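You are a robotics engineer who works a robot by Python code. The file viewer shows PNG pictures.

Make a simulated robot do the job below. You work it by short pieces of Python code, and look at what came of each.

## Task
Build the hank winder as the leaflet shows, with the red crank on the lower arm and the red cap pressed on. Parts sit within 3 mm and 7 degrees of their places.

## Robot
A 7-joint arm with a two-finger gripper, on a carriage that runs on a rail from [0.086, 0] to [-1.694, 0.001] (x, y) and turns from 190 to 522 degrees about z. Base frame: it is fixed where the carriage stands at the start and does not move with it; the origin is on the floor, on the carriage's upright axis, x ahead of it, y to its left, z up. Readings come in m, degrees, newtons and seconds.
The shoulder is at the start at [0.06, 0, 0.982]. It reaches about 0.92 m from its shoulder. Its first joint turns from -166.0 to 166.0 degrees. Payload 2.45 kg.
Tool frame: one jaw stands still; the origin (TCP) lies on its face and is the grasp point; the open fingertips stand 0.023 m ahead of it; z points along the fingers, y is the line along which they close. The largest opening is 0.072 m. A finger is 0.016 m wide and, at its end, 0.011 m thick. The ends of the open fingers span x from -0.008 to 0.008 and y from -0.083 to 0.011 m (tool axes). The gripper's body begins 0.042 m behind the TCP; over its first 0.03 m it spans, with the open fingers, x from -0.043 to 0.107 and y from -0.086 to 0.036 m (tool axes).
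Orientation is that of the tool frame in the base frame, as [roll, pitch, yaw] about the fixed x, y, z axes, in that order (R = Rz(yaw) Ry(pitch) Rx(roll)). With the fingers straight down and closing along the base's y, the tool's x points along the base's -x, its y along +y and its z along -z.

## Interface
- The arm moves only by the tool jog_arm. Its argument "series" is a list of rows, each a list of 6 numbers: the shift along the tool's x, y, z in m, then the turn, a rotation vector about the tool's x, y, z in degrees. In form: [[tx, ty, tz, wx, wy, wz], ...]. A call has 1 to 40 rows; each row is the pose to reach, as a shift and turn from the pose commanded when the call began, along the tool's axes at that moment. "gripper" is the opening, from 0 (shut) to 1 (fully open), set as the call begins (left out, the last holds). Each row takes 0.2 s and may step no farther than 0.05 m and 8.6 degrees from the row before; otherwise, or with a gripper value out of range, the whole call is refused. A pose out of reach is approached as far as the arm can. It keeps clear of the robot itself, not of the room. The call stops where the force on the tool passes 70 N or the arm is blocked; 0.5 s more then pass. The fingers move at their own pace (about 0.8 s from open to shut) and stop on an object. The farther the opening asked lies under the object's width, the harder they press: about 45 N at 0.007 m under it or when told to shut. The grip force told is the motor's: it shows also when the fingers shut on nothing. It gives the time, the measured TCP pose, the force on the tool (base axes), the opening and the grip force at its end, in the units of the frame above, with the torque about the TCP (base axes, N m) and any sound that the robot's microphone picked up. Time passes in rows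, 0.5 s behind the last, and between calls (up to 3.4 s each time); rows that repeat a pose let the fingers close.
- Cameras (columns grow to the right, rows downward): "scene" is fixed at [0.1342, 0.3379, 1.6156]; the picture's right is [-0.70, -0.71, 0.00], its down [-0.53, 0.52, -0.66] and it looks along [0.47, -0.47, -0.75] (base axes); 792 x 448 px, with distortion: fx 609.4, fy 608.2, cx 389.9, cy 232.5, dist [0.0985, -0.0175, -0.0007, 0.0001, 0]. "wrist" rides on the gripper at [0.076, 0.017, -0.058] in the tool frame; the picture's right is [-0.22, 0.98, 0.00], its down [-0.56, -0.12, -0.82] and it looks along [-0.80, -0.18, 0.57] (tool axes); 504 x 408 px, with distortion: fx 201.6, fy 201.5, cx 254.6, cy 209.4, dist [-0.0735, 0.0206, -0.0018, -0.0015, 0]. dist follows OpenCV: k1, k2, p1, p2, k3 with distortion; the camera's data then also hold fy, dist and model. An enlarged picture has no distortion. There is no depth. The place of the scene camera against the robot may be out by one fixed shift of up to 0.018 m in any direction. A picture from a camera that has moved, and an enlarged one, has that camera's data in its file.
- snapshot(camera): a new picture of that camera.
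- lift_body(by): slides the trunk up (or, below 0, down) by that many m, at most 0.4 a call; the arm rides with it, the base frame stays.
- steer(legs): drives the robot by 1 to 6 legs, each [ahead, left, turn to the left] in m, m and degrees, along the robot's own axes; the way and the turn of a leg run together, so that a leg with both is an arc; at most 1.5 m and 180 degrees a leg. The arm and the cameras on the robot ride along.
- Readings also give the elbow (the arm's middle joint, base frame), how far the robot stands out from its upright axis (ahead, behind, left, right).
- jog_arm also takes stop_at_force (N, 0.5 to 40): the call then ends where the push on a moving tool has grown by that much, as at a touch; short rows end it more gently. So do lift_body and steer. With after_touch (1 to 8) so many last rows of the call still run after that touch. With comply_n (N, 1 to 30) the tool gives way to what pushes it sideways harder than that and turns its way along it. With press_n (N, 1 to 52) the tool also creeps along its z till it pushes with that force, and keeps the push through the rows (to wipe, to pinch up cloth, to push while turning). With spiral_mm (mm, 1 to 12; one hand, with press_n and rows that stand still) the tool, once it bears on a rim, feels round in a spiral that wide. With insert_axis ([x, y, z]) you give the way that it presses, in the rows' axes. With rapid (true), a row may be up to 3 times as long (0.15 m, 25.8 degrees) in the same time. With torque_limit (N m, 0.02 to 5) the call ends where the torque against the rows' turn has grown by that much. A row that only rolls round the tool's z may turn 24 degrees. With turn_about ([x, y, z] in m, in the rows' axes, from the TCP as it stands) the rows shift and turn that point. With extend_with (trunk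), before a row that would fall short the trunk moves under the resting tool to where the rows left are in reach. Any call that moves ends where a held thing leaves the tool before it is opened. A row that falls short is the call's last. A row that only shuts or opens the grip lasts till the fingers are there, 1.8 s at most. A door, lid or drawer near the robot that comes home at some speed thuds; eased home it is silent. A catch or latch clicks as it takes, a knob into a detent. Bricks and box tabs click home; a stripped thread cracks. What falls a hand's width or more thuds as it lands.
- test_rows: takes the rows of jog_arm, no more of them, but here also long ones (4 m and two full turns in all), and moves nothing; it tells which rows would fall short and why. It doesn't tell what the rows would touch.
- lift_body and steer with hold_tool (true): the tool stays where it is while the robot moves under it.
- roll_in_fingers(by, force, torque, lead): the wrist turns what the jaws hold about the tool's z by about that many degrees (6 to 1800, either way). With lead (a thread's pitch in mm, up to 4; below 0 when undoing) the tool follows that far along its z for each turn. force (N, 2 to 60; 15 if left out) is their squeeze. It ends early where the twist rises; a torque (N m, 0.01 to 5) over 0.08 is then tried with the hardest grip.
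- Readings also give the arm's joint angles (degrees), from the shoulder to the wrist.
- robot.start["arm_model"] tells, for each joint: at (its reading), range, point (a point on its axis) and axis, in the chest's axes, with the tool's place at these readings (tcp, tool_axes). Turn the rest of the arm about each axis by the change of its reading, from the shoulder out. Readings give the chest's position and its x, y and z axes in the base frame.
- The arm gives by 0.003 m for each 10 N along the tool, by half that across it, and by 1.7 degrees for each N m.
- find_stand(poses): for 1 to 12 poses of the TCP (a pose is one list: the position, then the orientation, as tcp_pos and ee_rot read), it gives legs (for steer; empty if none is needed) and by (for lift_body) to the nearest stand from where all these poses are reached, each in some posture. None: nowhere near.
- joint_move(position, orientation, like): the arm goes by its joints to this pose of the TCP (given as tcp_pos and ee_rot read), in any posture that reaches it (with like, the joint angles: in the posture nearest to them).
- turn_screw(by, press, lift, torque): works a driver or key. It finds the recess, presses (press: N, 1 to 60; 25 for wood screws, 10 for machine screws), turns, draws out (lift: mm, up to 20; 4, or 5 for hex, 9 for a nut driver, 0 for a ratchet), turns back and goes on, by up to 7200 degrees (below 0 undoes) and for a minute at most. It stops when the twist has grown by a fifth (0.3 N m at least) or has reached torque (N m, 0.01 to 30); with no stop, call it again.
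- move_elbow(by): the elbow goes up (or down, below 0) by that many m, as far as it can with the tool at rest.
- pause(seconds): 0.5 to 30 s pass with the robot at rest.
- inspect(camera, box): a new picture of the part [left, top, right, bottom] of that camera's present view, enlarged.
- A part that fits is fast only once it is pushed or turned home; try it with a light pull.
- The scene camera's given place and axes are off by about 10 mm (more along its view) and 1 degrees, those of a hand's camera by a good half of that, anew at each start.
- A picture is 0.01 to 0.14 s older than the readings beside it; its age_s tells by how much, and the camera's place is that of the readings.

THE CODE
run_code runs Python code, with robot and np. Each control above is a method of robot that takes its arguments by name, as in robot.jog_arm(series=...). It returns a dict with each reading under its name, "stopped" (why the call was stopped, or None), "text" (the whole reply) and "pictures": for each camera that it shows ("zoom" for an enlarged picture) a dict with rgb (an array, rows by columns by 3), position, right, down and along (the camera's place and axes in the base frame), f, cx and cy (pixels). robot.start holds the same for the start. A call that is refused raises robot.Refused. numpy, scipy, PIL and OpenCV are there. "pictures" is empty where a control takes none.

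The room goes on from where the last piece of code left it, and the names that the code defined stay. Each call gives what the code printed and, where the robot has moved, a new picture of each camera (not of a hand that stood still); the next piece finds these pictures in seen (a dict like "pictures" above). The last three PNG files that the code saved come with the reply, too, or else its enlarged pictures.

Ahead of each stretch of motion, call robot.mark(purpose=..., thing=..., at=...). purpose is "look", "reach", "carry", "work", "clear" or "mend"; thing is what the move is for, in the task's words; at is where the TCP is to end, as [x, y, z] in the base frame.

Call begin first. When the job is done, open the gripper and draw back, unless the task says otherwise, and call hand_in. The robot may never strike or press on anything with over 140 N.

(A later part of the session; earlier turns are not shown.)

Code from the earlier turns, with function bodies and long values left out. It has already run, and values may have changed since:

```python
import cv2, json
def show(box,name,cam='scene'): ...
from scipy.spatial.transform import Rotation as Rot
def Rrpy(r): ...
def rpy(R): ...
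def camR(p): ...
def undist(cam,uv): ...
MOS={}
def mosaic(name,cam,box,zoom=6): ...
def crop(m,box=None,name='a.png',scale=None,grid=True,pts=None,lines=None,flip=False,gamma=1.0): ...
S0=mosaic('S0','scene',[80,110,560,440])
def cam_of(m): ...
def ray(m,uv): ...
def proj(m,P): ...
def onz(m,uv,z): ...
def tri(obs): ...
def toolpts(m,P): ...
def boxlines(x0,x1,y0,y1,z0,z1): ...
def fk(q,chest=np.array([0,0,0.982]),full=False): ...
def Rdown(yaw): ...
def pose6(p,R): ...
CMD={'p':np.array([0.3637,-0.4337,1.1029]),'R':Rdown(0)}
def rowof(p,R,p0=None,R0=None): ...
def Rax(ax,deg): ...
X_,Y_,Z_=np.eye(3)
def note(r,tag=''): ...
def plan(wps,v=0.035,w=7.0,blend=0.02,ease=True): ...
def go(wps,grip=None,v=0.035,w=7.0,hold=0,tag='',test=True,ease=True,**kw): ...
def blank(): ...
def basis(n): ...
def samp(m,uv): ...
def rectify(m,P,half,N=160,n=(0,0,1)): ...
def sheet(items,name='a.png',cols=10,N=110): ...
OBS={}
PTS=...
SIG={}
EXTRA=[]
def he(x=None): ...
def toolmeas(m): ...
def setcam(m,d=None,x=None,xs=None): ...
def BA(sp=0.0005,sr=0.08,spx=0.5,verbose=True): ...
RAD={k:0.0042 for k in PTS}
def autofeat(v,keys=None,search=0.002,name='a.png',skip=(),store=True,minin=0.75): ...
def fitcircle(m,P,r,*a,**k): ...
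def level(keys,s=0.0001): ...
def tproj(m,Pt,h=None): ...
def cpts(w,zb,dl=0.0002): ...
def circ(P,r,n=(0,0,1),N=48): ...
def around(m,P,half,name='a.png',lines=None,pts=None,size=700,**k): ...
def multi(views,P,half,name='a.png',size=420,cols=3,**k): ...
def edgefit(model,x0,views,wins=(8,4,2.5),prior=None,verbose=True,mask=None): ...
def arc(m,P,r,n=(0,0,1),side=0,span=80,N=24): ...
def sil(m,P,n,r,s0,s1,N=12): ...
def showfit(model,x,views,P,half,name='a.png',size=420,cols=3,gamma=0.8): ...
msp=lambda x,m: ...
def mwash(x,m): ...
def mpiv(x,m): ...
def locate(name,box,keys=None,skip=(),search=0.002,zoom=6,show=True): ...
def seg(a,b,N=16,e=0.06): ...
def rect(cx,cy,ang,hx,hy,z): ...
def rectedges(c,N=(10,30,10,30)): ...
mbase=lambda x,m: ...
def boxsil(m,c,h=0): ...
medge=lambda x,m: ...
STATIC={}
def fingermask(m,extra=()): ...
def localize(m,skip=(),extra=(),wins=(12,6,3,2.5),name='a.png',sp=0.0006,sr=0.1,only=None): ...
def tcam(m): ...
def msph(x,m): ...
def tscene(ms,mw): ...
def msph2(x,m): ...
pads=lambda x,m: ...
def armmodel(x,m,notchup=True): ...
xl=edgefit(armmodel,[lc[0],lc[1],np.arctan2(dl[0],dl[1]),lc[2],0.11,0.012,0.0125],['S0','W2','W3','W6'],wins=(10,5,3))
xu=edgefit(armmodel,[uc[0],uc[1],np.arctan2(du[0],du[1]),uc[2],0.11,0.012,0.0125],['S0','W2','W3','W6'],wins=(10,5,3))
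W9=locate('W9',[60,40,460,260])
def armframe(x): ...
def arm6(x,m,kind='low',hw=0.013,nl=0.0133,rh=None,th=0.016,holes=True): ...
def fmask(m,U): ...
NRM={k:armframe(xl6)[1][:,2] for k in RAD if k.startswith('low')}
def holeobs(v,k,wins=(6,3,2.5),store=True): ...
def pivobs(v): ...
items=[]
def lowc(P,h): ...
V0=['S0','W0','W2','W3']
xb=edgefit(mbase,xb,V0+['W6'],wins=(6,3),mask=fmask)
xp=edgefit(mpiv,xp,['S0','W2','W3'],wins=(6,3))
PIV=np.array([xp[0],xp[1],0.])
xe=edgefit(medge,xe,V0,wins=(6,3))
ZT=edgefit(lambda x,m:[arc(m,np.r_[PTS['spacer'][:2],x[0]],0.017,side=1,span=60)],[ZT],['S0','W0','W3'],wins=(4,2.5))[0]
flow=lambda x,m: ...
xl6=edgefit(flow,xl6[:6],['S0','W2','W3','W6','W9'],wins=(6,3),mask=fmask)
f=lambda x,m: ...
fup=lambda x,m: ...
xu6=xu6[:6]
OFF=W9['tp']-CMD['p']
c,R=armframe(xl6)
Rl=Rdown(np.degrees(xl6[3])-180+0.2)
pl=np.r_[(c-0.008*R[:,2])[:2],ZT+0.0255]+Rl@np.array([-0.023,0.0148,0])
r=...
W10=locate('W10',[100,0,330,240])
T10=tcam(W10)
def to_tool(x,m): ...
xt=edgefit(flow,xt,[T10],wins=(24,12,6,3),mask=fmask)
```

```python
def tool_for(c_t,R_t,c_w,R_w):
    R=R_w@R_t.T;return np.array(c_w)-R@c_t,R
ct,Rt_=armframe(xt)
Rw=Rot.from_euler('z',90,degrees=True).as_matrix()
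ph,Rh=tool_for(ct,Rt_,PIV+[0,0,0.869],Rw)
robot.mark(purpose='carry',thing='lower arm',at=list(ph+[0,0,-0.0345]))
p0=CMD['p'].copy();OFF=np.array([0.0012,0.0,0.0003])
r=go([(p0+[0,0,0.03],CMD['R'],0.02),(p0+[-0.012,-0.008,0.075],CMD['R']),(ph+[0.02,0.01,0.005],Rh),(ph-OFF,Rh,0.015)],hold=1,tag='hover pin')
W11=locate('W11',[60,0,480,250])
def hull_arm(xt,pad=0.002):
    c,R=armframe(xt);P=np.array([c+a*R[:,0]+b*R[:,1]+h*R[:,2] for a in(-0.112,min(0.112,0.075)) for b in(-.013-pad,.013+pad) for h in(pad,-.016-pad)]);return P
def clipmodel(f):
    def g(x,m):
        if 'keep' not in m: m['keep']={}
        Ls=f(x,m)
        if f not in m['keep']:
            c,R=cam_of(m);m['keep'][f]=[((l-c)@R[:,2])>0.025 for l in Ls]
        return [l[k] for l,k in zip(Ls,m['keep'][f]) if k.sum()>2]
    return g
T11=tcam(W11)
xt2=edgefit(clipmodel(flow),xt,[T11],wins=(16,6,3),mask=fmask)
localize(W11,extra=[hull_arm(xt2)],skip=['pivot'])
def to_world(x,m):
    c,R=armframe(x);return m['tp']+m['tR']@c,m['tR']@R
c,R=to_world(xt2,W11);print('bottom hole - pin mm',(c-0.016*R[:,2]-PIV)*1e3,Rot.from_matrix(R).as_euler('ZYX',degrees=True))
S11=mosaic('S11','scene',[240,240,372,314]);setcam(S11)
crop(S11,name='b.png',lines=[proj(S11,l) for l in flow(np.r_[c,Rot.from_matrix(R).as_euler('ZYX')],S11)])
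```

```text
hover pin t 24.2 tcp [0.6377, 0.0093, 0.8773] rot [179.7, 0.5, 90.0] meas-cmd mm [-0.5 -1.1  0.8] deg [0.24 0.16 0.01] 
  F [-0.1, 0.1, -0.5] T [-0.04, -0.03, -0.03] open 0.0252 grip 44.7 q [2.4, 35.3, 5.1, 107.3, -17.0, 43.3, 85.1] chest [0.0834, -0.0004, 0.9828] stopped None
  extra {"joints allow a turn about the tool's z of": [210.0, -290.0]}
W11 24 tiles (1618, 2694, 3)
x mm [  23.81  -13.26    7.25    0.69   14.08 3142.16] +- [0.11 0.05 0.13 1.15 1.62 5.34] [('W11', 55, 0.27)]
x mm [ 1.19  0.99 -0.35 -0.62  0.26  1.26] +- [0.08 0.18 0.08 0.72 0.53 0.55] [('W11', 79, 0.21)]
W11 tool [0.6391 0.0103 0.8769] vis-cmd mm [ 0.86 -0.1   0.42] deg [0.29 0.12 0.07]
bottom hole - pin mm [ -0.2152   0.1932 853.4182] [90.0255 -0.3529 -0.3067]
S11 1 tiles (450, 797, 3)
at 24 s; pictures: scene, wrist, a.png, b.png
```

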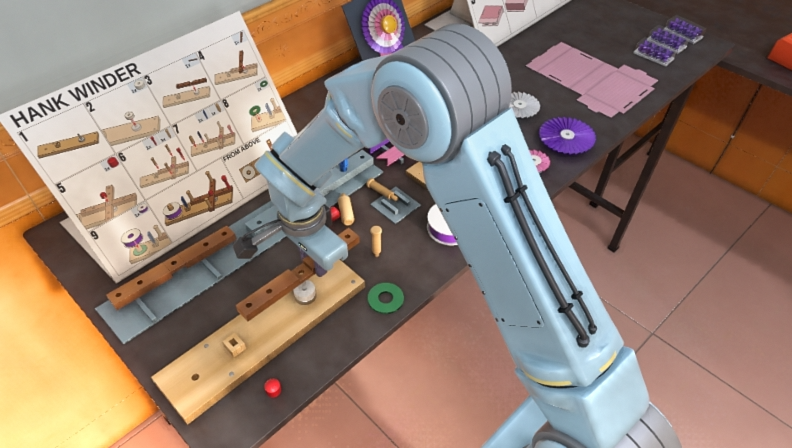

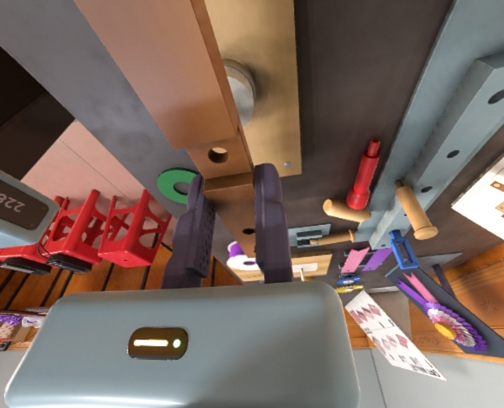

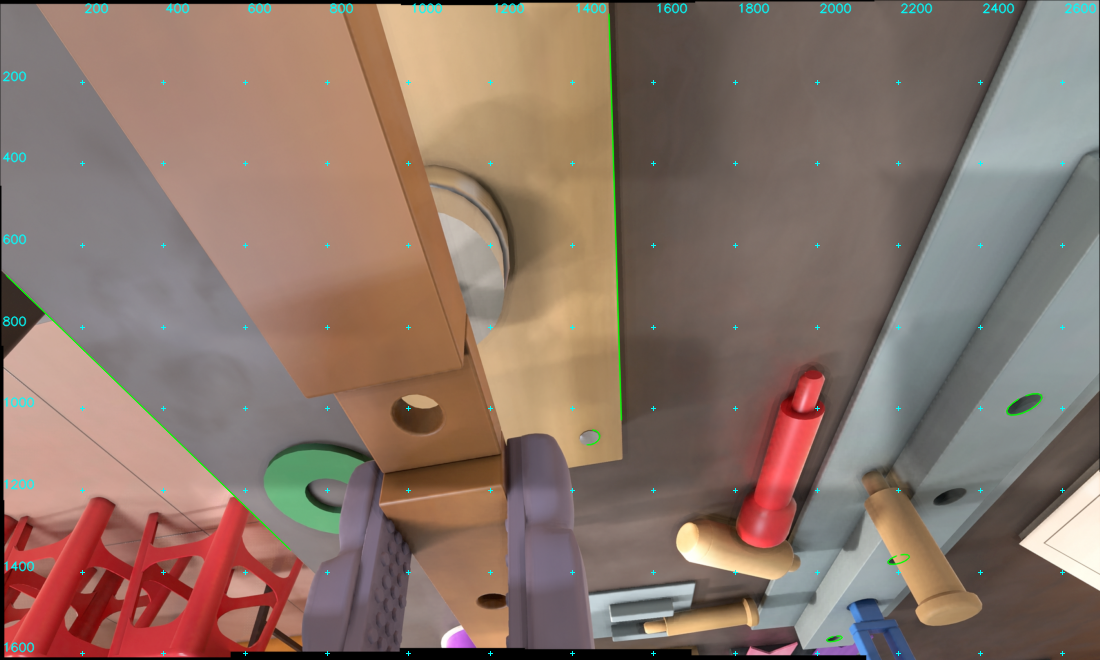

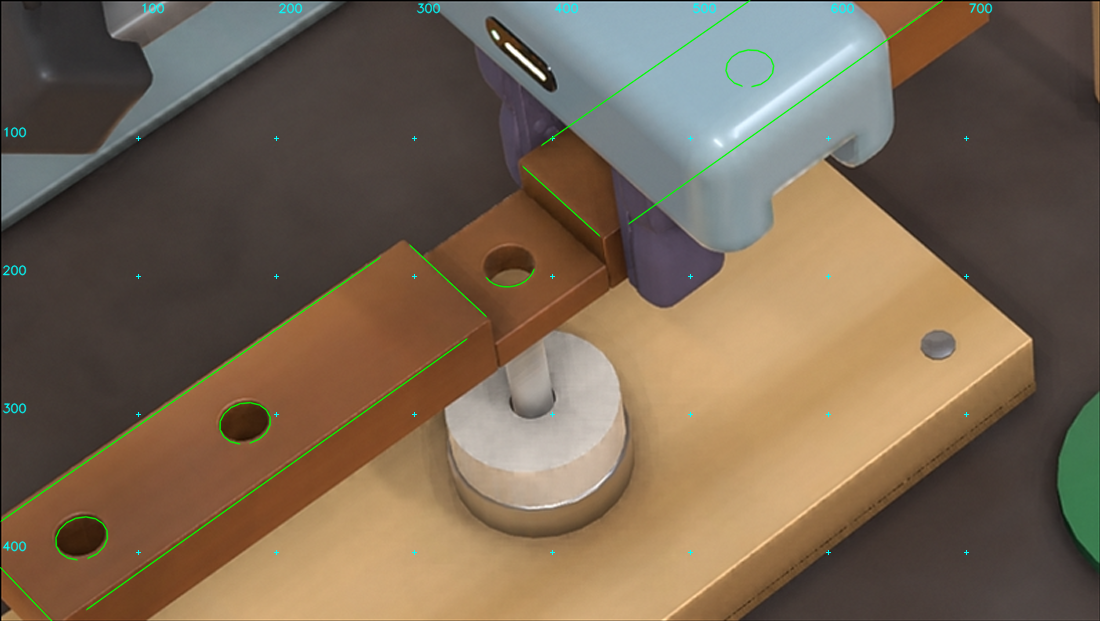

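```python
def corrected(m,ct,Rt_,cw,Rw):
    """commanded pose that brings the held frame (ct,Rt_ in the tool) to (cw,Rw), given the visual pose of view m"""
    p,R=tool_for(ct,Rt_,cw,Rw)
    dR=CMD['R']@m['tR'].T if 'cmdR' not in m else m['cmdR']@m['tR'].T
    return p-(m['tp']-m.get('cmdp',CMD['p'])),dR@R
ct,Rt_=armframe(xt2)
p1,R1=corrected(W11,ct,Rt_,PIV+[0,0,0.864],Rw)
p2=p1+[0,0,-(0.864-0.8346)-0.0003]
r=go([(p1,R1,0.004),(p2,R1,0.005)],tag='seat arm',stop_at_force=5)
W12=locate('W12',[150,60,400,230])
T12=tcam(W12)
xt3=edgefit(clipmodel(flow),xt2,[T12],wins=(16,6,3),mask=fmask)
localize(W12,extra=[hull_arm(xt3)],skip=['pivot'])
c,R=to_world(xt3,W12);print('bottom hole - pin mm',(c-0.016*R[:,2]-PIV)*1e3,Rot.from_matrix(R).as_euler('ZYX',degrees=True))
```

```text
seat arm t 26.5 tcp [0.6382, 0.0099, 0.8416] rot [-179.9, 0.8, 90.1] meas-cmd mm [-0.3 -0.4  0.1] deg [0.29 0.25 0.13] 
  F [-3.0, 0.9, 0.7] T [0.05, 0.0, 0.04] open 0.0252 grip 44.6 q [1.5, 39.2, 4.1, 107.5, -16.2, 38.9, 86.8] chest [0.0833, -0.0003, 0.9828] stopped None
  extra {"joints allow a turn about the tool's z of": [210.0, -290.0]}
W12 12 tiles (1084, 1594, 3)
x mm [  23.74  -13.31    7.32    1.28   13.66 3141.33] +- [0.15 0.08 0.18 1.53 2.33 5.07] [('W12', 37, 0.23)]
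x mm [ 1.18  0.43  0.76 -0.5   0.98  0.41] +- [0.13 0.41 0.15 2.09 2.2  1.32] [('W12', 26, 0.08)]
W12 tool [0.6399 0.0106 0.8422] vis-cmd mm [1.34 0.33 0.76] deg [0.23 0.24 0.14]
bottom hole - pin mm [  0.3721   0.3054 818.5665] [90.0323  0.081   0.0754]
at 26 s; pictures: scene, wrist, a.png
```

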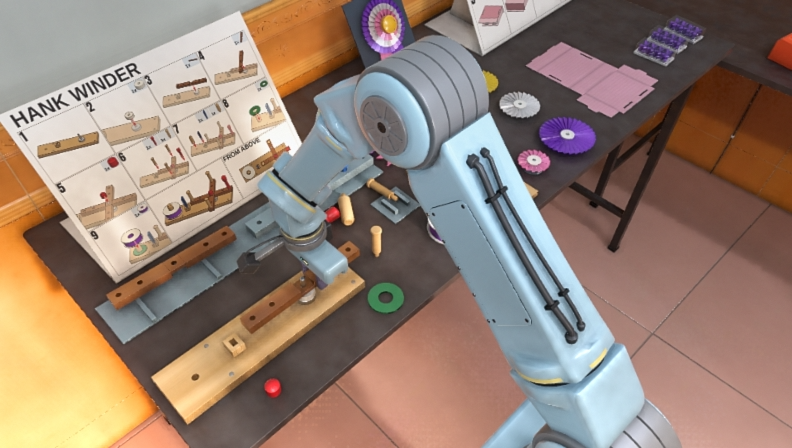

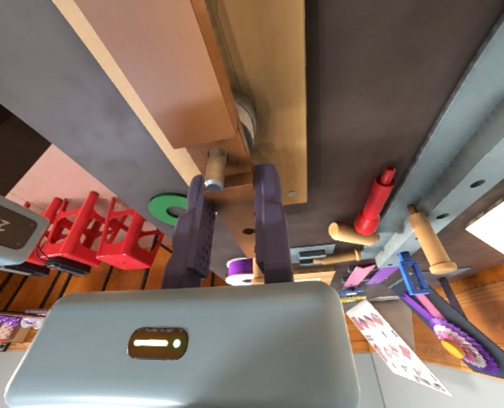

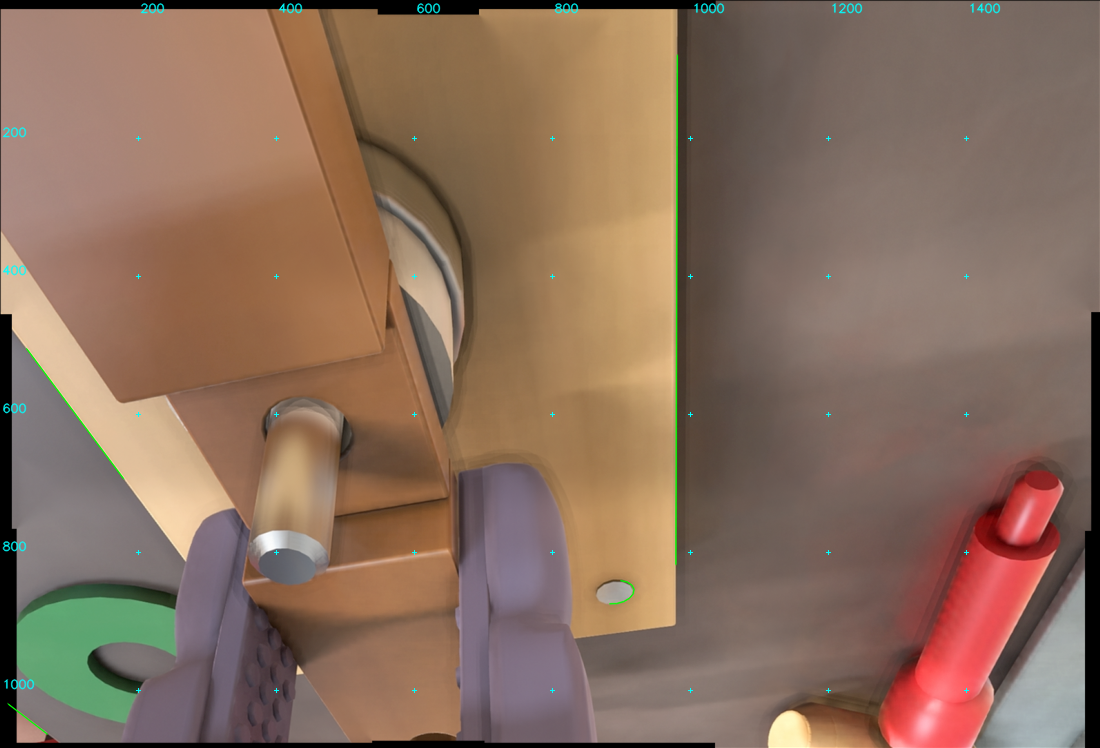

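```python
s=2851/1100
A=onz(S0,np.array((85,397))*s,ZT);B=onz(S0,np.array((523,119))*s,ZT);print(A,B)
# top corners of the leaflet from the raw scene picture
def rawray(uv):
    n=undist('scene',[uv])[0];d=S0['cR']@np.r_[n,1];return S0['cpos'],d/np.linalg.norm(d)
for uv,y in(((241,11),B[1]),):
    c,d=rawray(uv);print(c+d*(y-c[1])/d[1])
for uv in((278,345),(318,385),(130,435),(172,483)): print('rail',onz(S0,np.array(uv)*s,0.79))
for uv in((40,456),(104,535),(691,143)): print('plate',onz(S0,np.array(uv)*s,ZT+0.003))
```

```text
[0.8772 0.2348 0.7786] [ 0.8856 -0.1863  0.7786]
[ 1.0364 -0.1863  1.039 ]
rail [0.8108 0.1092 0.79  ]
rail [0.7589 0.1087 0.79  ]
rail [0.8144 0.2295 0.79  ]
rail [0.7583 0.2289 0.79  ]
plate [0.8495 0.2833 0.7816]
plate [0.7599 0.2825 0.7816]
plate [ 0.7598 -0.2689  0.7816]
at 26 s; pictures: none, as the robot has not moved
```

```python
Ru=Rdown(np.degrees(xu6[3])-180)
pu=np.r_[xu6[:2],0.815]+Ru@np.array([-0.0245,0.0148,0])
p0=CMD['p'].copy();R0=CMD['R'].copy()
robot.mark(purpose='clear',thing='lower arm',at=list(p0+[0,0,0.04]))
r=go([(p0+R0[:,1]*0.0012,R0)],grip=0.54,tag='open')
robot.mark(purpose='reach',thing='upper arm',at=list(pu))
r=go([(p0+R0[:,1]*0.003+[0,0,0.04],R0,0.025),(np.r_[0.5*(p0[:2]+pu[:2]),0.885],Ru),(pu+[-0.003,0,0.05],Ru),(pu+[-0.002,0,0.025],Ru,0.02)],hold=1,tag='hover upper arm')
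W13=locate('W13',[20,0,400,260])
localize(W13)
print('arm centre in tool',(xu6[:3]-W13['tp'])@W13['tR']*1e3)
```

```text
open t 27.2 tcp [0.6403, 0.0108, 0.8418] rot [179.7, 1.2, 90.0] meas-cmd mm [0.6 0.5 0.3] deg [-0.11 -0.15  0.04] 
  F [0.1, -1.4, 0.0] T [0.03, 0.0, -0.02] open 0.0389 grip 0.0 q [1.2, 39.3, 3.8, 107.4, -16.4, 38.6, 87.1] chest [0.0835, -0.0004, 0.9828] stopped None
  extra {"joints allow a turn about the tool's z of": [210.0, -290.0]}
hover upper arm t 29.8 tcp [0.8386, 0.1242, 0.8416] rot [-179.9, 0.0, 88.1] meas-cmd mm [ 1.5 -2.1  1.6] deg [0.   0.1  0.05] 
  F [1.0, 0.0, 0.5] T [0.01, -0.01, -0.03] open 0.0389 grip 0.1 q [-9.3, 67.3, 2.4, 43.9, -25.6, 81.6, 79.5] chest [0.0835, -0.0004, 0.9827] stopped None
  extra {"joints allow a turn about the tool's z of": [120.0, -260.0]}
W13 25 tiles (1676, 2440, 3)
x mm [-0.2   0.95 -0.34 -0.47  2.29  3.04] +- [0.06 0.1  0.16 1.33 0.68 0.78] [('W13', 117, 0.71)]
W13 tool [0.8381 0.1248 0.8407] vis-cmd mm [ 0.97 -1.53  0.65] deg [0.07 0.21 0.23]
arm centre in tool [ 26.0837 -13.5959  34.7035]
at 30 s; pictures: scene, wrist, a.png
```

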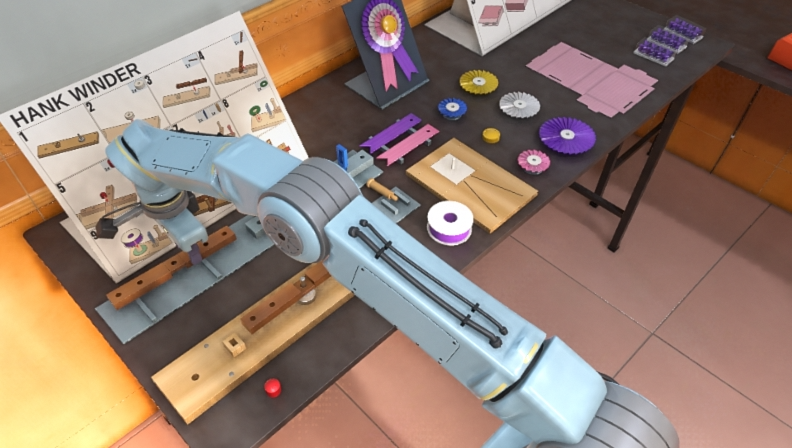

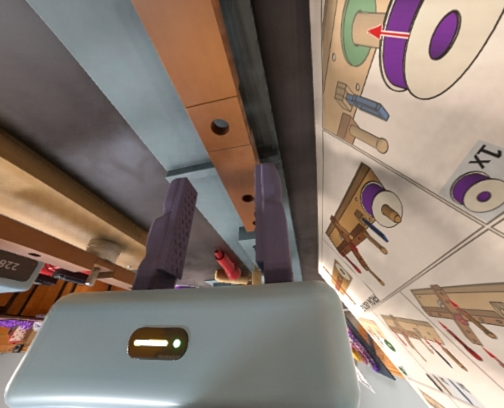

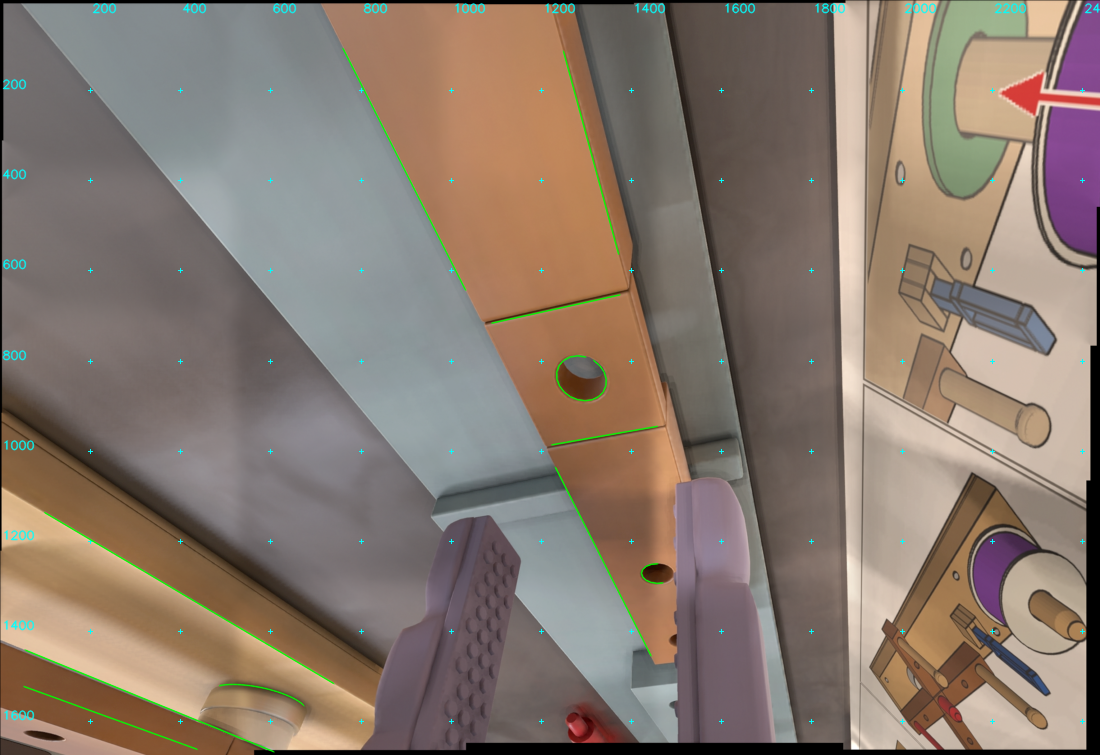

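```python
OFF=W13['tp']-CMD['p']
r=go([(pu-OFF+[0,0,0.018],Ru),(pu-OFF,Ru)],tag='down',stop_at_force=8)
if r['stopped'] is None:
    r=go([(CMD['p']-Ru[:,1]*0.0015,Ru)],grip=0.0,hold=3,tag='grip')
STATIC.pop('up')
W14=locate('W14',[100,0,330,240])
T14=tcam(W14)
fup=lambda x,m:arm6(x,m,'up',hw=0.0129,nl=0.0134)
xt=to_tool(xu6,W14);xt[1]=-0.0132;xt[5]=np.pi
xt=edgefit(clipmodel(fup),xt,[T14],wins=(24,12,6,3),mask=fmask)
crop(T14,name='a.png',lines=[proj(T14,l) for l in clipmodel(fup)(xt,T14)])
S14=mosaic('S14','scene',[230,260,362,334]);setcam(S14)
xl7=np.array([PIV[0],PIV[1],0.8346,np.pi/2,0,0])
crop(S14,name='b.png',lines=[proj(S14,l) for l in flow(xl7,S14)])
```

```text
down t 31.2 tcp [0.8385, 0.1274, 0.8154] rot [-179.9, 0.0, 88.2] meas-cmd mm [ 0.4 -0.4  1.1] deg [0.   0.1  0.15] 
  F [-0.2, 0.1, 0.4] T [0.0, 0.03, -0.01] open 0.0389 grip 0.0 q [-9.5, 69.5, 2.4, 43.8, -24.8, 79.0, 80.6] chest [0.0836, -0.0004, 0.9827] stopped None
  extra {"joints allow a turn about the tool's z of": [120.0, -260.0]}
grip t 32.1 tcp [0.8359, 0.1273, 0.8155] rot [-179.9, 0.0, 88.2] meas-cmd mm [-0.7 -0.6  1.2] deg [0.   0.1  0.15] 
  F [0.2, 0.0, -0.3] T [-0.03, -0.05, -0.01] open 0.0248 grip 44.9 q [-9.6, 69.2, 2.5, 44.4, -24.6, 78.5, 81.0] chest [0.0835, -0.0004, 0.9827] stopped None
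  extra {'mean force': [-0.27, -0.06, -0.52], "joints allow a turn about the tool's z of": [120.0, -260.0]}
W14 12 tiles (1530, 1488, 3)
x mm [  23.37  -13.37    9.01   -1.49   -6.5  3138.28] +- [0.13 0.07 0.15 1.12 1.88 5.49] [('W14', 57, 0.38)]
S14 1 tiles (449, 796, 3)
at 32 s; pictures: scene, wrist, a.png, b.png
```

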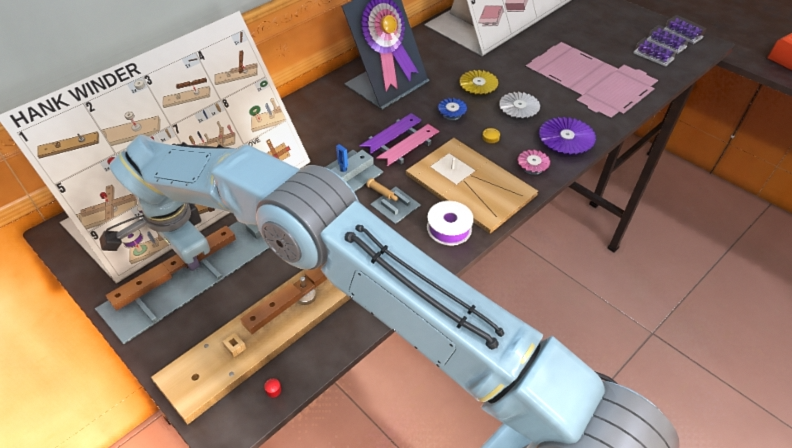

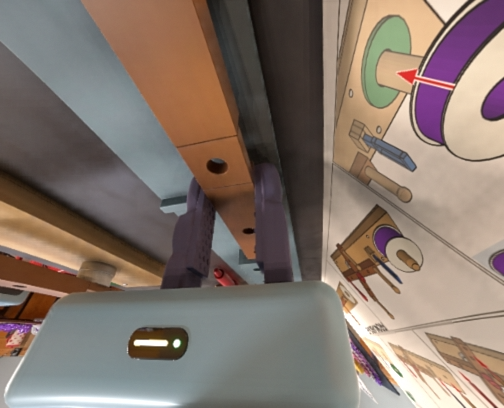

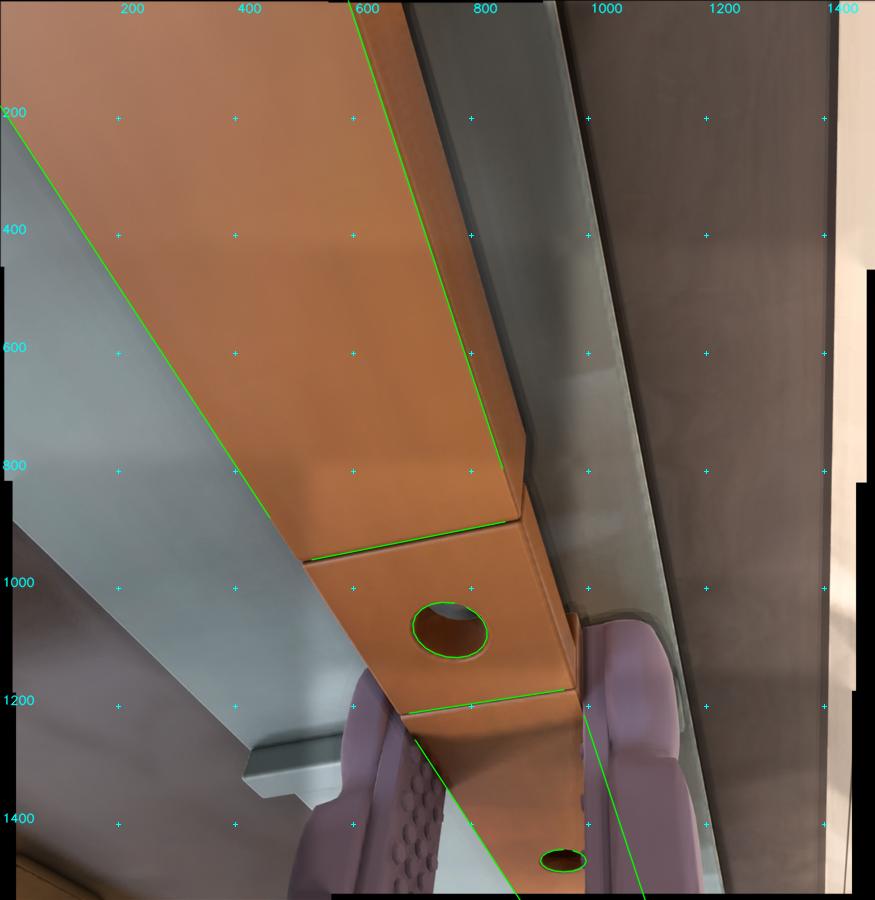

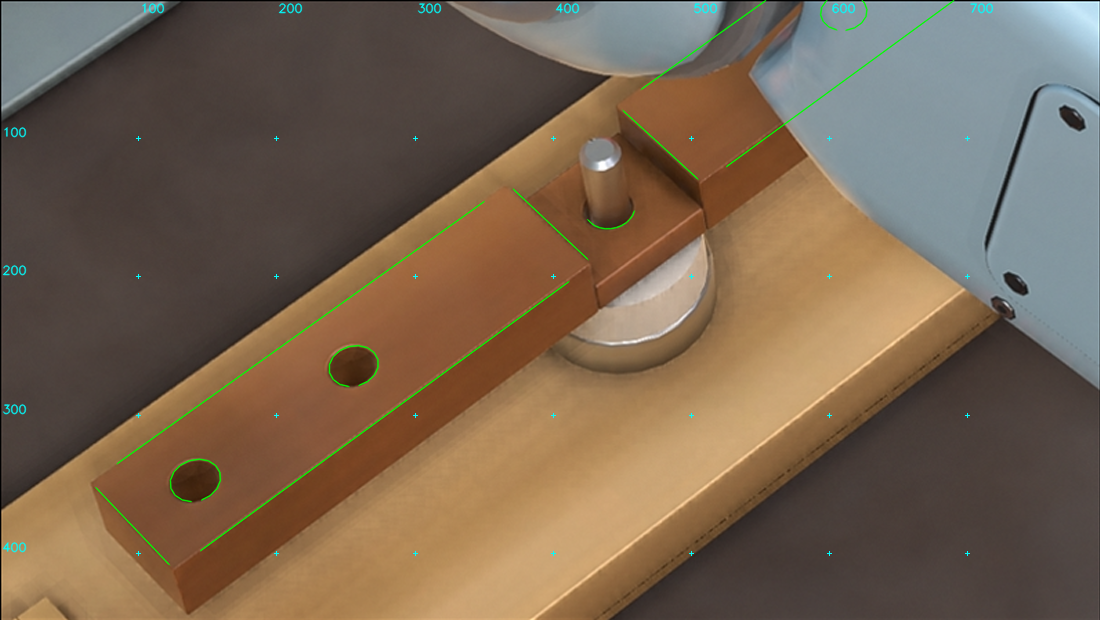

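```python
ct,Rt_=armframe(xt)
Rw=Rot.from_euler('z',180,degrees=True).as_matrix()
ph,Rh=tool_for(ct,Rt_,PIV+[0,0,0.866],Rw)
robot.mark(purpose='carry',thing='upper arm',at=list(ph+[0,0,-0.0315]))
p0=CMD['p'].copy();OFF=np.array([0.001,0.0,0.0005])
r=go([(p0+[0,0,0.025],CMD['R'],0.02),(p0+[-0.025,-0.012,0.068],Rdown(-85)),(ph+[0.015,0.006,0.008],Rax(Z_,-5)@Rh),(ph-OFF,Rh,0.012)],hold=1,tag='hover pin')
W15=locate('W15',[20,0,504,250])
T15=tcam(W15)
xt2=edgefit(clipmodel(fup),xt,[T15],wins=(16,6,3),mask=fmask)
localize(W15,extra=[hull_arm(xt2)],skip=['pivot'])
c,R=to_world(xt2,W15);print('bottom hole - pin mm',(c-0.008*R[:,2]-PIV)*1e3,Rot.from_matrix(R).as_euler('ZYX',degrees=True))
S15=mosaic('S15','scene',[230,230,372,334]);setcam(S15)
crop(S15,name='b.png',lines=[proj(S15,l) for l in fup(np.r_[c,Rot.from_matrix(R).as_euler('ZYX')],S15)])
```

```text
hover pin t 36.4 tcp [0.6486, 0.0486, 0.8743] rot [-179.9, -0.3, 179.9] meas-cmd mm [ 0.   1.3 -0. ] deg [ 0.09 -0.07 -0.01] 
  F [0.1, 0.4, -0.2] T [0.03, 0.04, -0.01] open 0.0248 grip 44.8 q [12.8, 39.7, 26.0, 104.0, -37.5, 49.3, 13.6] chest [0.0836, -0.0001, 0.9829] stopped None
  extra {"joints allow a turn about the tool's z of": [300.0, -200.0]}
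W15 28 tiles (1616, 3110, 3)
x mm [  23.    -13.35    9.06    0.3    -2.85 3145.02] +- [0.12 0.06 0.14 1.12 1.8  5.37] [('W15', 62, 0.33)]
x mm [-0.4  -1.1  -0.55  0.06  0.4  -5.96] +- [0.13 0.2  0.06 0.9  1.48 0.52] [('W15', 90, 0.26)]
W15 tool [0.648  0.0477 0.8733] vis-cmd mm [-0.59  0.42 -0.98] deg [ 0.15 -0.01 -0.29]
bottom hole - pin mm [ -1.3154   0.5482 856.4213] [179.6046  -0.1978   0.2412]
S15 4 tiles (623, 857, 3)
at 36 s; pictures: scene, wrist, a.png, b.png
```

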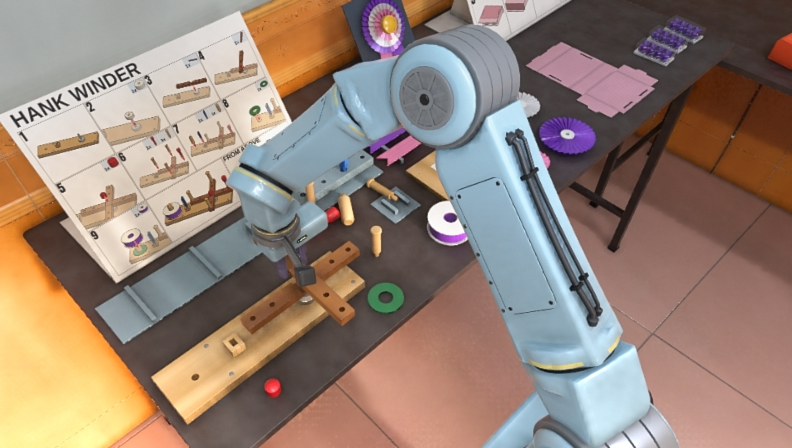

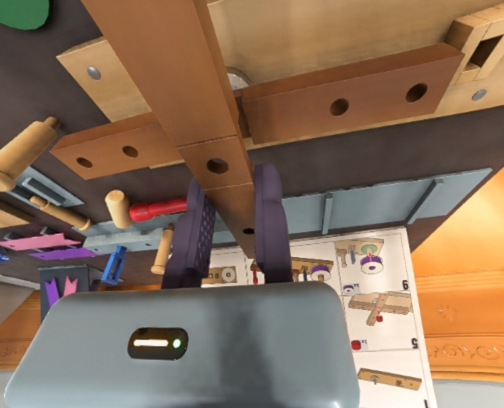

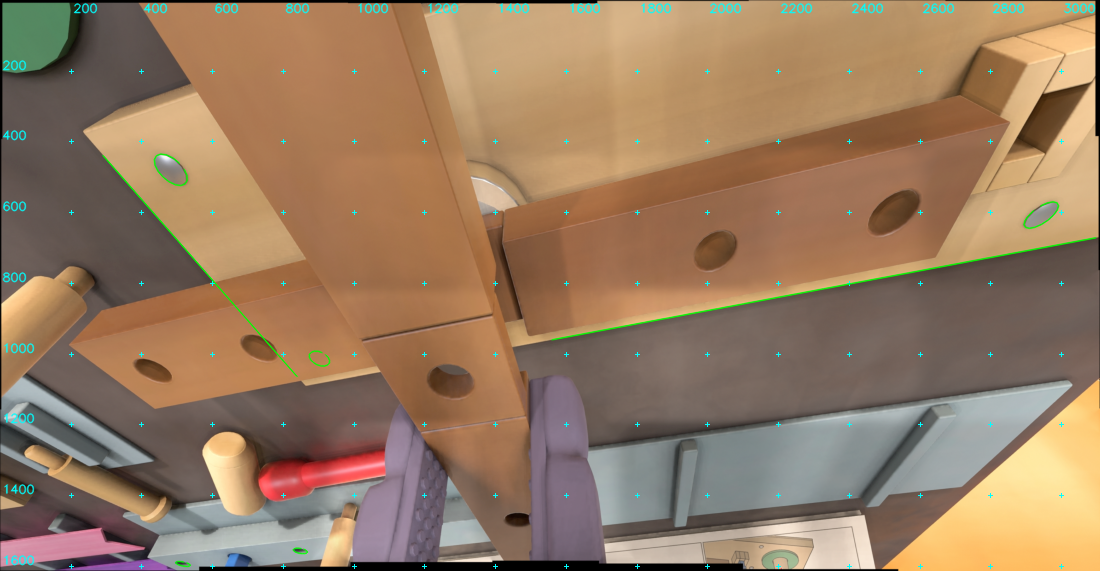

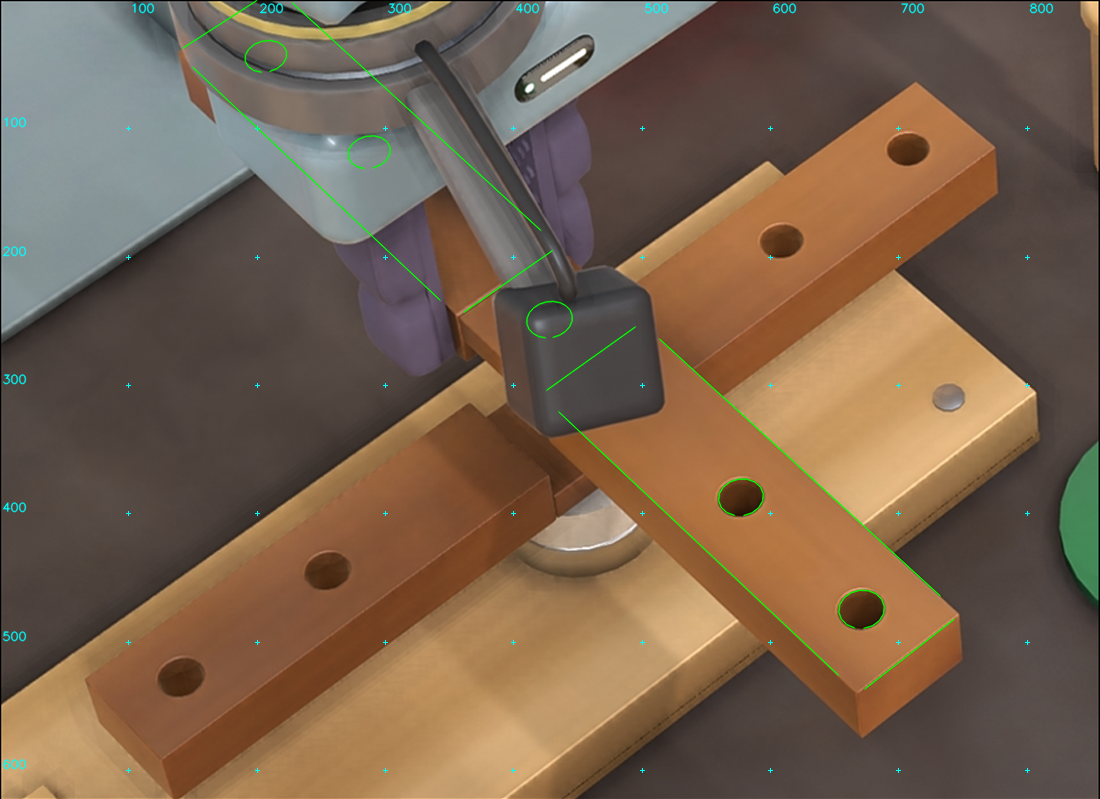

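```python
W15['M']=fingermask(W15,[hull_arm(xt2)])
def polymask(m,polys):
    M=np.ones(m['rgb'].shape[:2],np.uint8)
    for p in polys: cv2.fillPoly(M,[np.array(p,np.int32)],0)
    m['M']=M
def fmask(m,U):
    M=m.get('M')
    if M is None:
        if m['cam']=='scene': return np.ones(len(U))
        M=m['M']=fingermask(m)
    H,W=M.shape;return M[np.clip(U[:,1],0,H-1).astype(int),np.clip(U[:,0],0,W-1).astype(int)]
k=857/1100
polymask(S15,[np.array([(330,280),(600,200),(980,610),(860,760),(470,400)])*k])
xl8=edgefit(flow,xl7,[W15,S15],wins=(10,5,3),mask=fmask)
print('lower arm - pin',(xl8[:3]-PIV)*1e3,np.degrees(xl8[3:]))
xl8w=edgefit(flow,xl8,[W15],wins=(5,3),mask=fmask);print((xl8w[:3]-PIV)*1e3,np.degrees(xl8w[3:]))
crop(W15,name='a.png',lines=[proj(W15,l) for l in flow(xl8,W15)])
```

```text
x mm [ 626.76   34.07  834.02 1574.2     0.      1.32] +- [0.03 0.04 0.03 0.38 0.54 2.47] [('W15', 134, 0.36), ('S15', 131, 0.3)]
lower arm - pin [  0.6429   0.1541 834.0238] [90.195   0.0001  0.0757]
x mm [ 626.75   34.06  834.03 1574.26   -0.12    1.87] +- [0.03 0.05 0.04 0.4  0.57 2.58] [('W15', 135, 0.34)]
[  0.6394   0.1407 834.0282] [90.1984 -0.0067  0.1073]
at 36 s; pictures: a.png
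```

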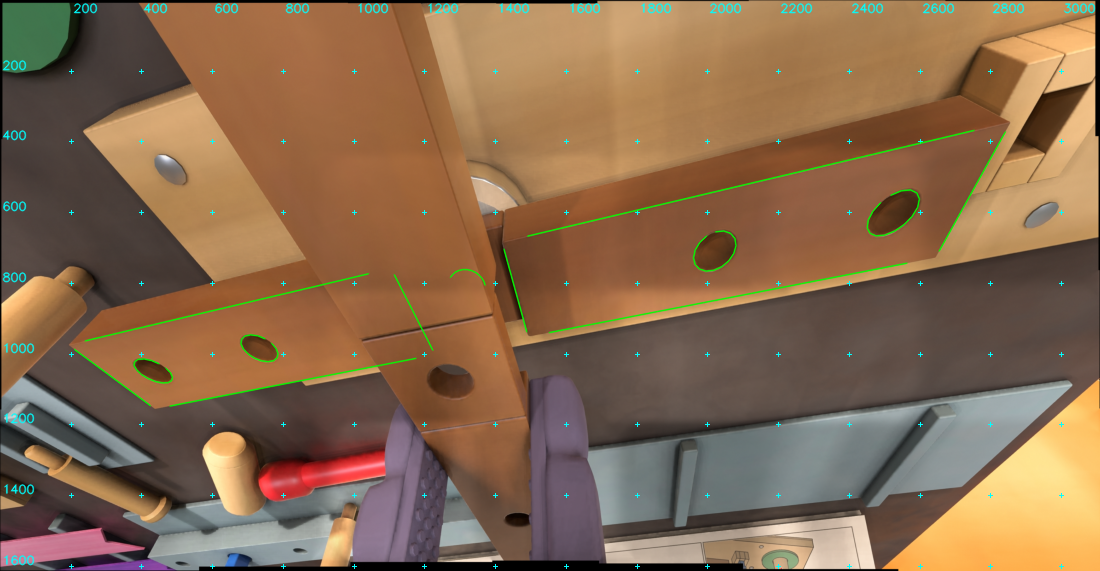

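```python
ct,Rt_=armframe(xt2)
Rw=Rot.from_euler('z',180.2,degrees=True).as_matrix();tgt=PIV+[0.0003,0.0001,0]
p1,R1=corrected(W15,ct,Rt_,tgt+[0,0,0.8595],Rw)
r=go([(p1,R1,0.004),(p1+[0,0,-0.0075],R1,0.004)],tag='onto pin',stop_at_force=4)
STATIC['low']=lambda m:flow(xl8,m)
W16=locate('W16',[40,20,480,230])
T16=tcam(W16)
xt3=edgefit(clipmodel(fup),xt2,[T16],wins=(10,5,3),mask=fmask)
localize(W16,extra=[hull_arm(xt3)],only=['low','screwB','screwC'])
c,R=to_world(xt3,W16);print('hole - pin mm',(c-0.008*R[:,2]-PIV)*1e3,Rot.from_matrix(R).as_euler('ZYX',degrees=True))
```

```text
onto pin t 37.8 tcp [0.6495, 0.0481, 0.8619] rot [-180.0, -0.3, -179.4] meas-cmd mm [-0.5  1.1 -0.1] deg [-0.05  0.12  0.09] 
  F [-0.4, 0.6, -0.2] T [-0.01, 0.0, 0.0] open 0.0248 grip 45.3 q [12.5, 40.9, 25.5, 104.1, -37.9, 47.9, 14.0] chest [0.0836, -0.0001, 0.9829] stopped None
  extra {"joints allow a turn about the tool's z of": [300.0, -200.0]}
W16 24 tiles (1362, 2819, 3)
x mm [  23.04  -13.35    9.01    1.09   -2.12 3142.78] +- [0.12 0.07 0.14 1.16 1.85 5.33] [('W16', 50, 0.27)]
x mm [-0.41 -0.76  0.03 -0.14  0.63  0.78] +- [0.05 0.07 0.05 0.68 1.19 0.45] [('W16', 149, 0.39)]
W16 tool [0.6491 0.0467 0.8619] vis-cmd mm [-0.93 -0.34 -0.15] deg [-0.05  0.17  0.1 ]
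hole - pin mm [ -0.0433  -0.857  844.9975] [-179.4554   -0.229     0.071 ]
at 38 s; pictures: scene, wrist, a.png
```

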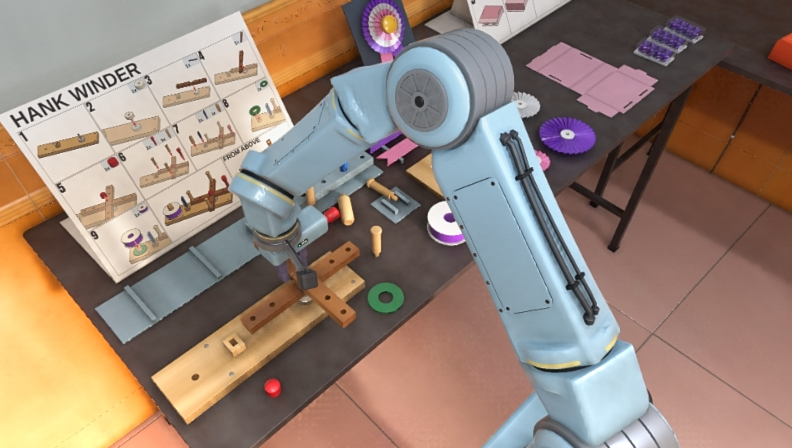

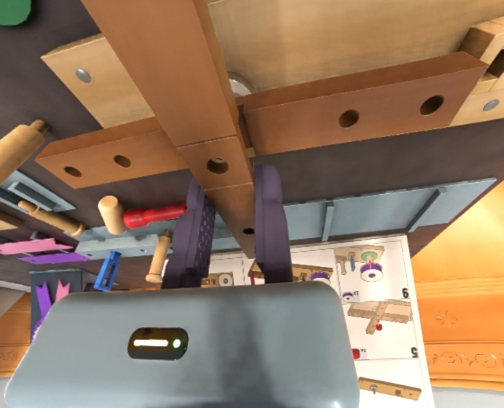

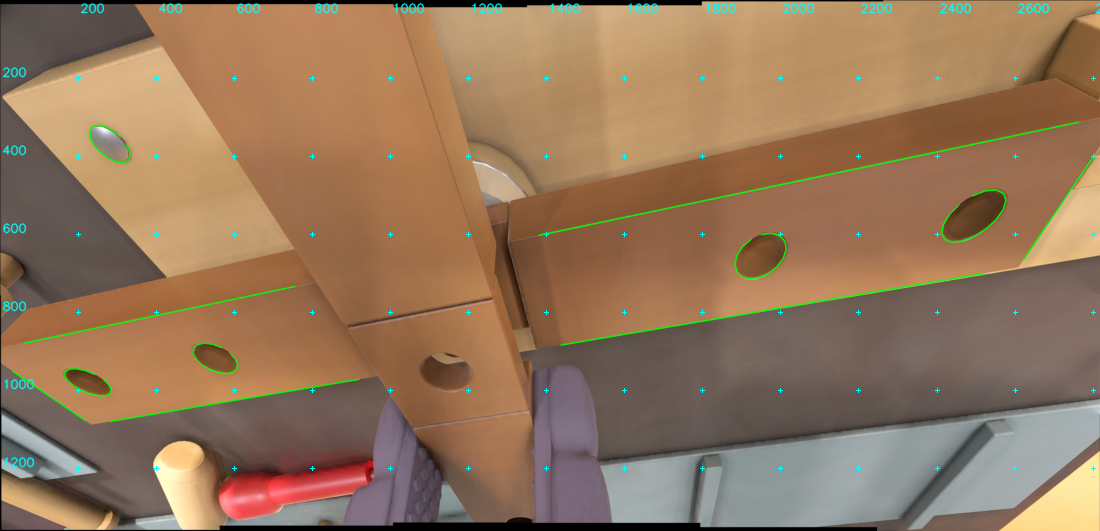

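```python
ct,Rt_=armframe(xt3)
p1,R1=corrected(W16,ct,Rt_,tgt+[0,0,0.8522],Rw)
r=go([(p1,R1,0.002),(p1+[0,0,-0.0187],R1,0.004)],tag='mesh',stop_at_force=6)
W17=locate('W17',[40,40,480,230])
T17=tcam(W17)
xt4=edgefit(clipmodel(fup),xt3,[T17],wins=(10,5,3),mask=fmask)
localize(W17,extra=[hull_arm(xt4)],only=['low','screwB','screwC'])
c,R=to_world(xt4,W17);print('top centre - pin mm',(c-PIV)*1e3,Rot.from_matrix(R).as_euler('ZYX',degrees=True))
```

```text
mesh t 39.4 tcp [0.6497, 0.0488, 0.8429] rot [179.7, 0.2, -179.9] meas-cmd mm [-0.6  1.   0.3] deg [ 0.18 -0.15 -0.06] 
  F [1.0, -0.7, 2.3] T [-0.05, 0.0, 0.04] open 0.0248 grip 44.7 q [11.7, 42.6, 24.4, 104.6, -37.9, 44.6, 16.2] chest [0.0836, -0.0001, 0.983] stopped None
  extra {"joints allow a turn about the tool's z of": [290.0, -200.0]}
W17 18 tiles (1236, 2819, 3)
x mm [  23.27  -13.15    8.74    3.67    0.64 3149.22] +- [0.12 0.08 0.15 1.33 2.11 5.82] [('W17', 45, 0.49)]
x mm [ 0.17 -1.09 -0.02  1.46  1.04 -0.56] +- [0.03 0.05 0.04 0.68 1.18 0.58] [('W17', 133, 0.46)]
W17 tool [0.6498 0.0474 0.8433] vis-cmd mm [-0.51 -0.39  0.68] deg [ 0.22  0.02 -0.09]
top centre - pin mm [  0.4706   0.3667 834.481 ] [179.86    -0.0004   0.0897]
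at 39 s; pictures: scene, wrist, a.png
```

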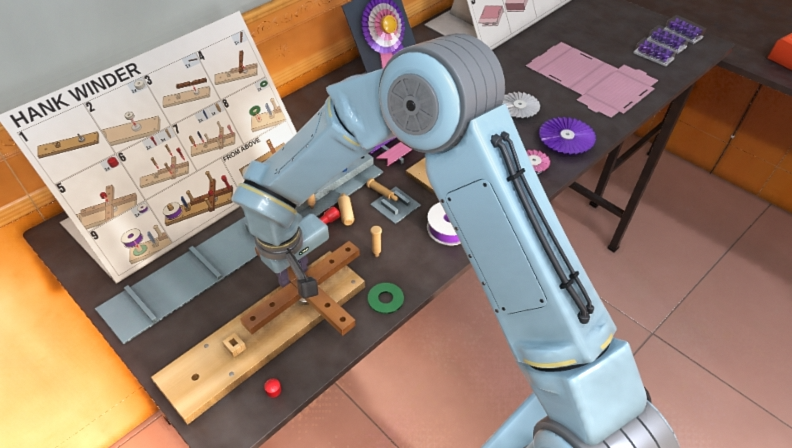

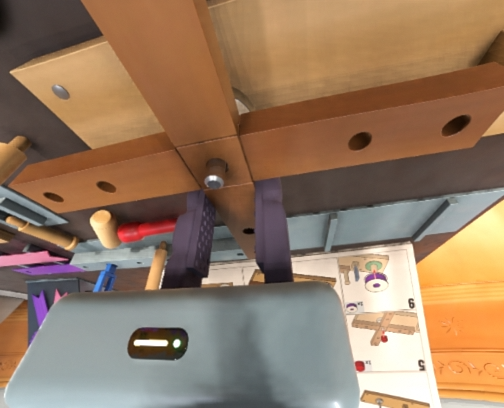

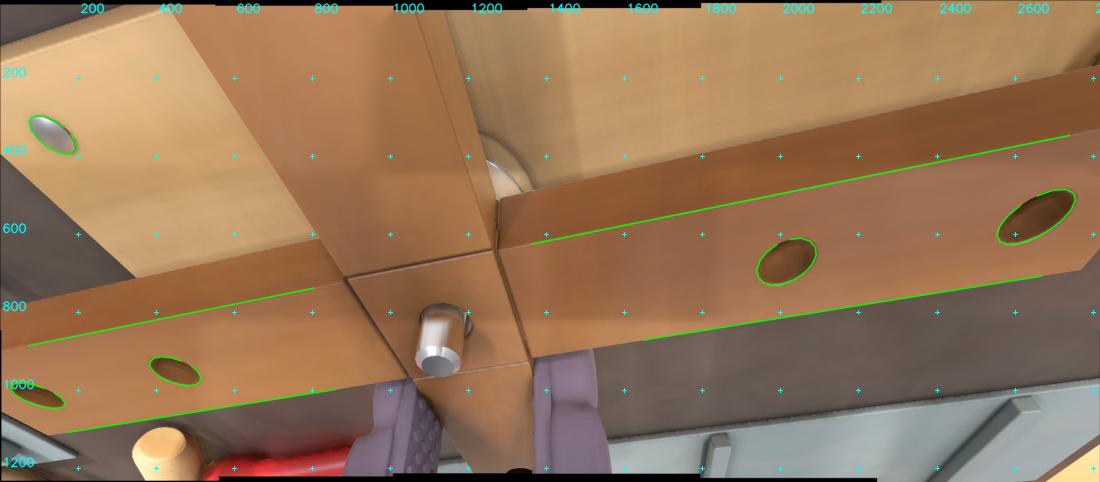

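```python
pc=onz(S0,np.array((438,634))*2851/1100,ZT+0.018);print(pc)
def mcap(x,m):
    P=np.array([x[0],x[1],ZT]);return sil(m,P,Z_,x[2],0.002,x[3]-0.001,8)+[arc(m,P,x[2],side=1,span=75),arc(m,P+Z_*x[3],x[2],side=-1,span=60)]
xc=edgefit(mcap,[pc[0],pc[1],0.0125,0.016],['S0'],wins=(12,6,3))
showfit(mcap,xc,['S0'],np.r_[xc[:2],ZT+0.008],0.02,size=600)
showfit(lambda x,m:[],xc,['S0'],np.r_[xc[:2],ZT+0.008],0.02,size=600,name='b.png')
```

```text
[0.5363 0.1669 0.7966]
x mm [537.88 167.12  10.89  15.45] +- [0.15 0.09 0.09 0.5 ] [('S0', 64, 0.09)]
at 39 s; pictures: a.png, b.png
```

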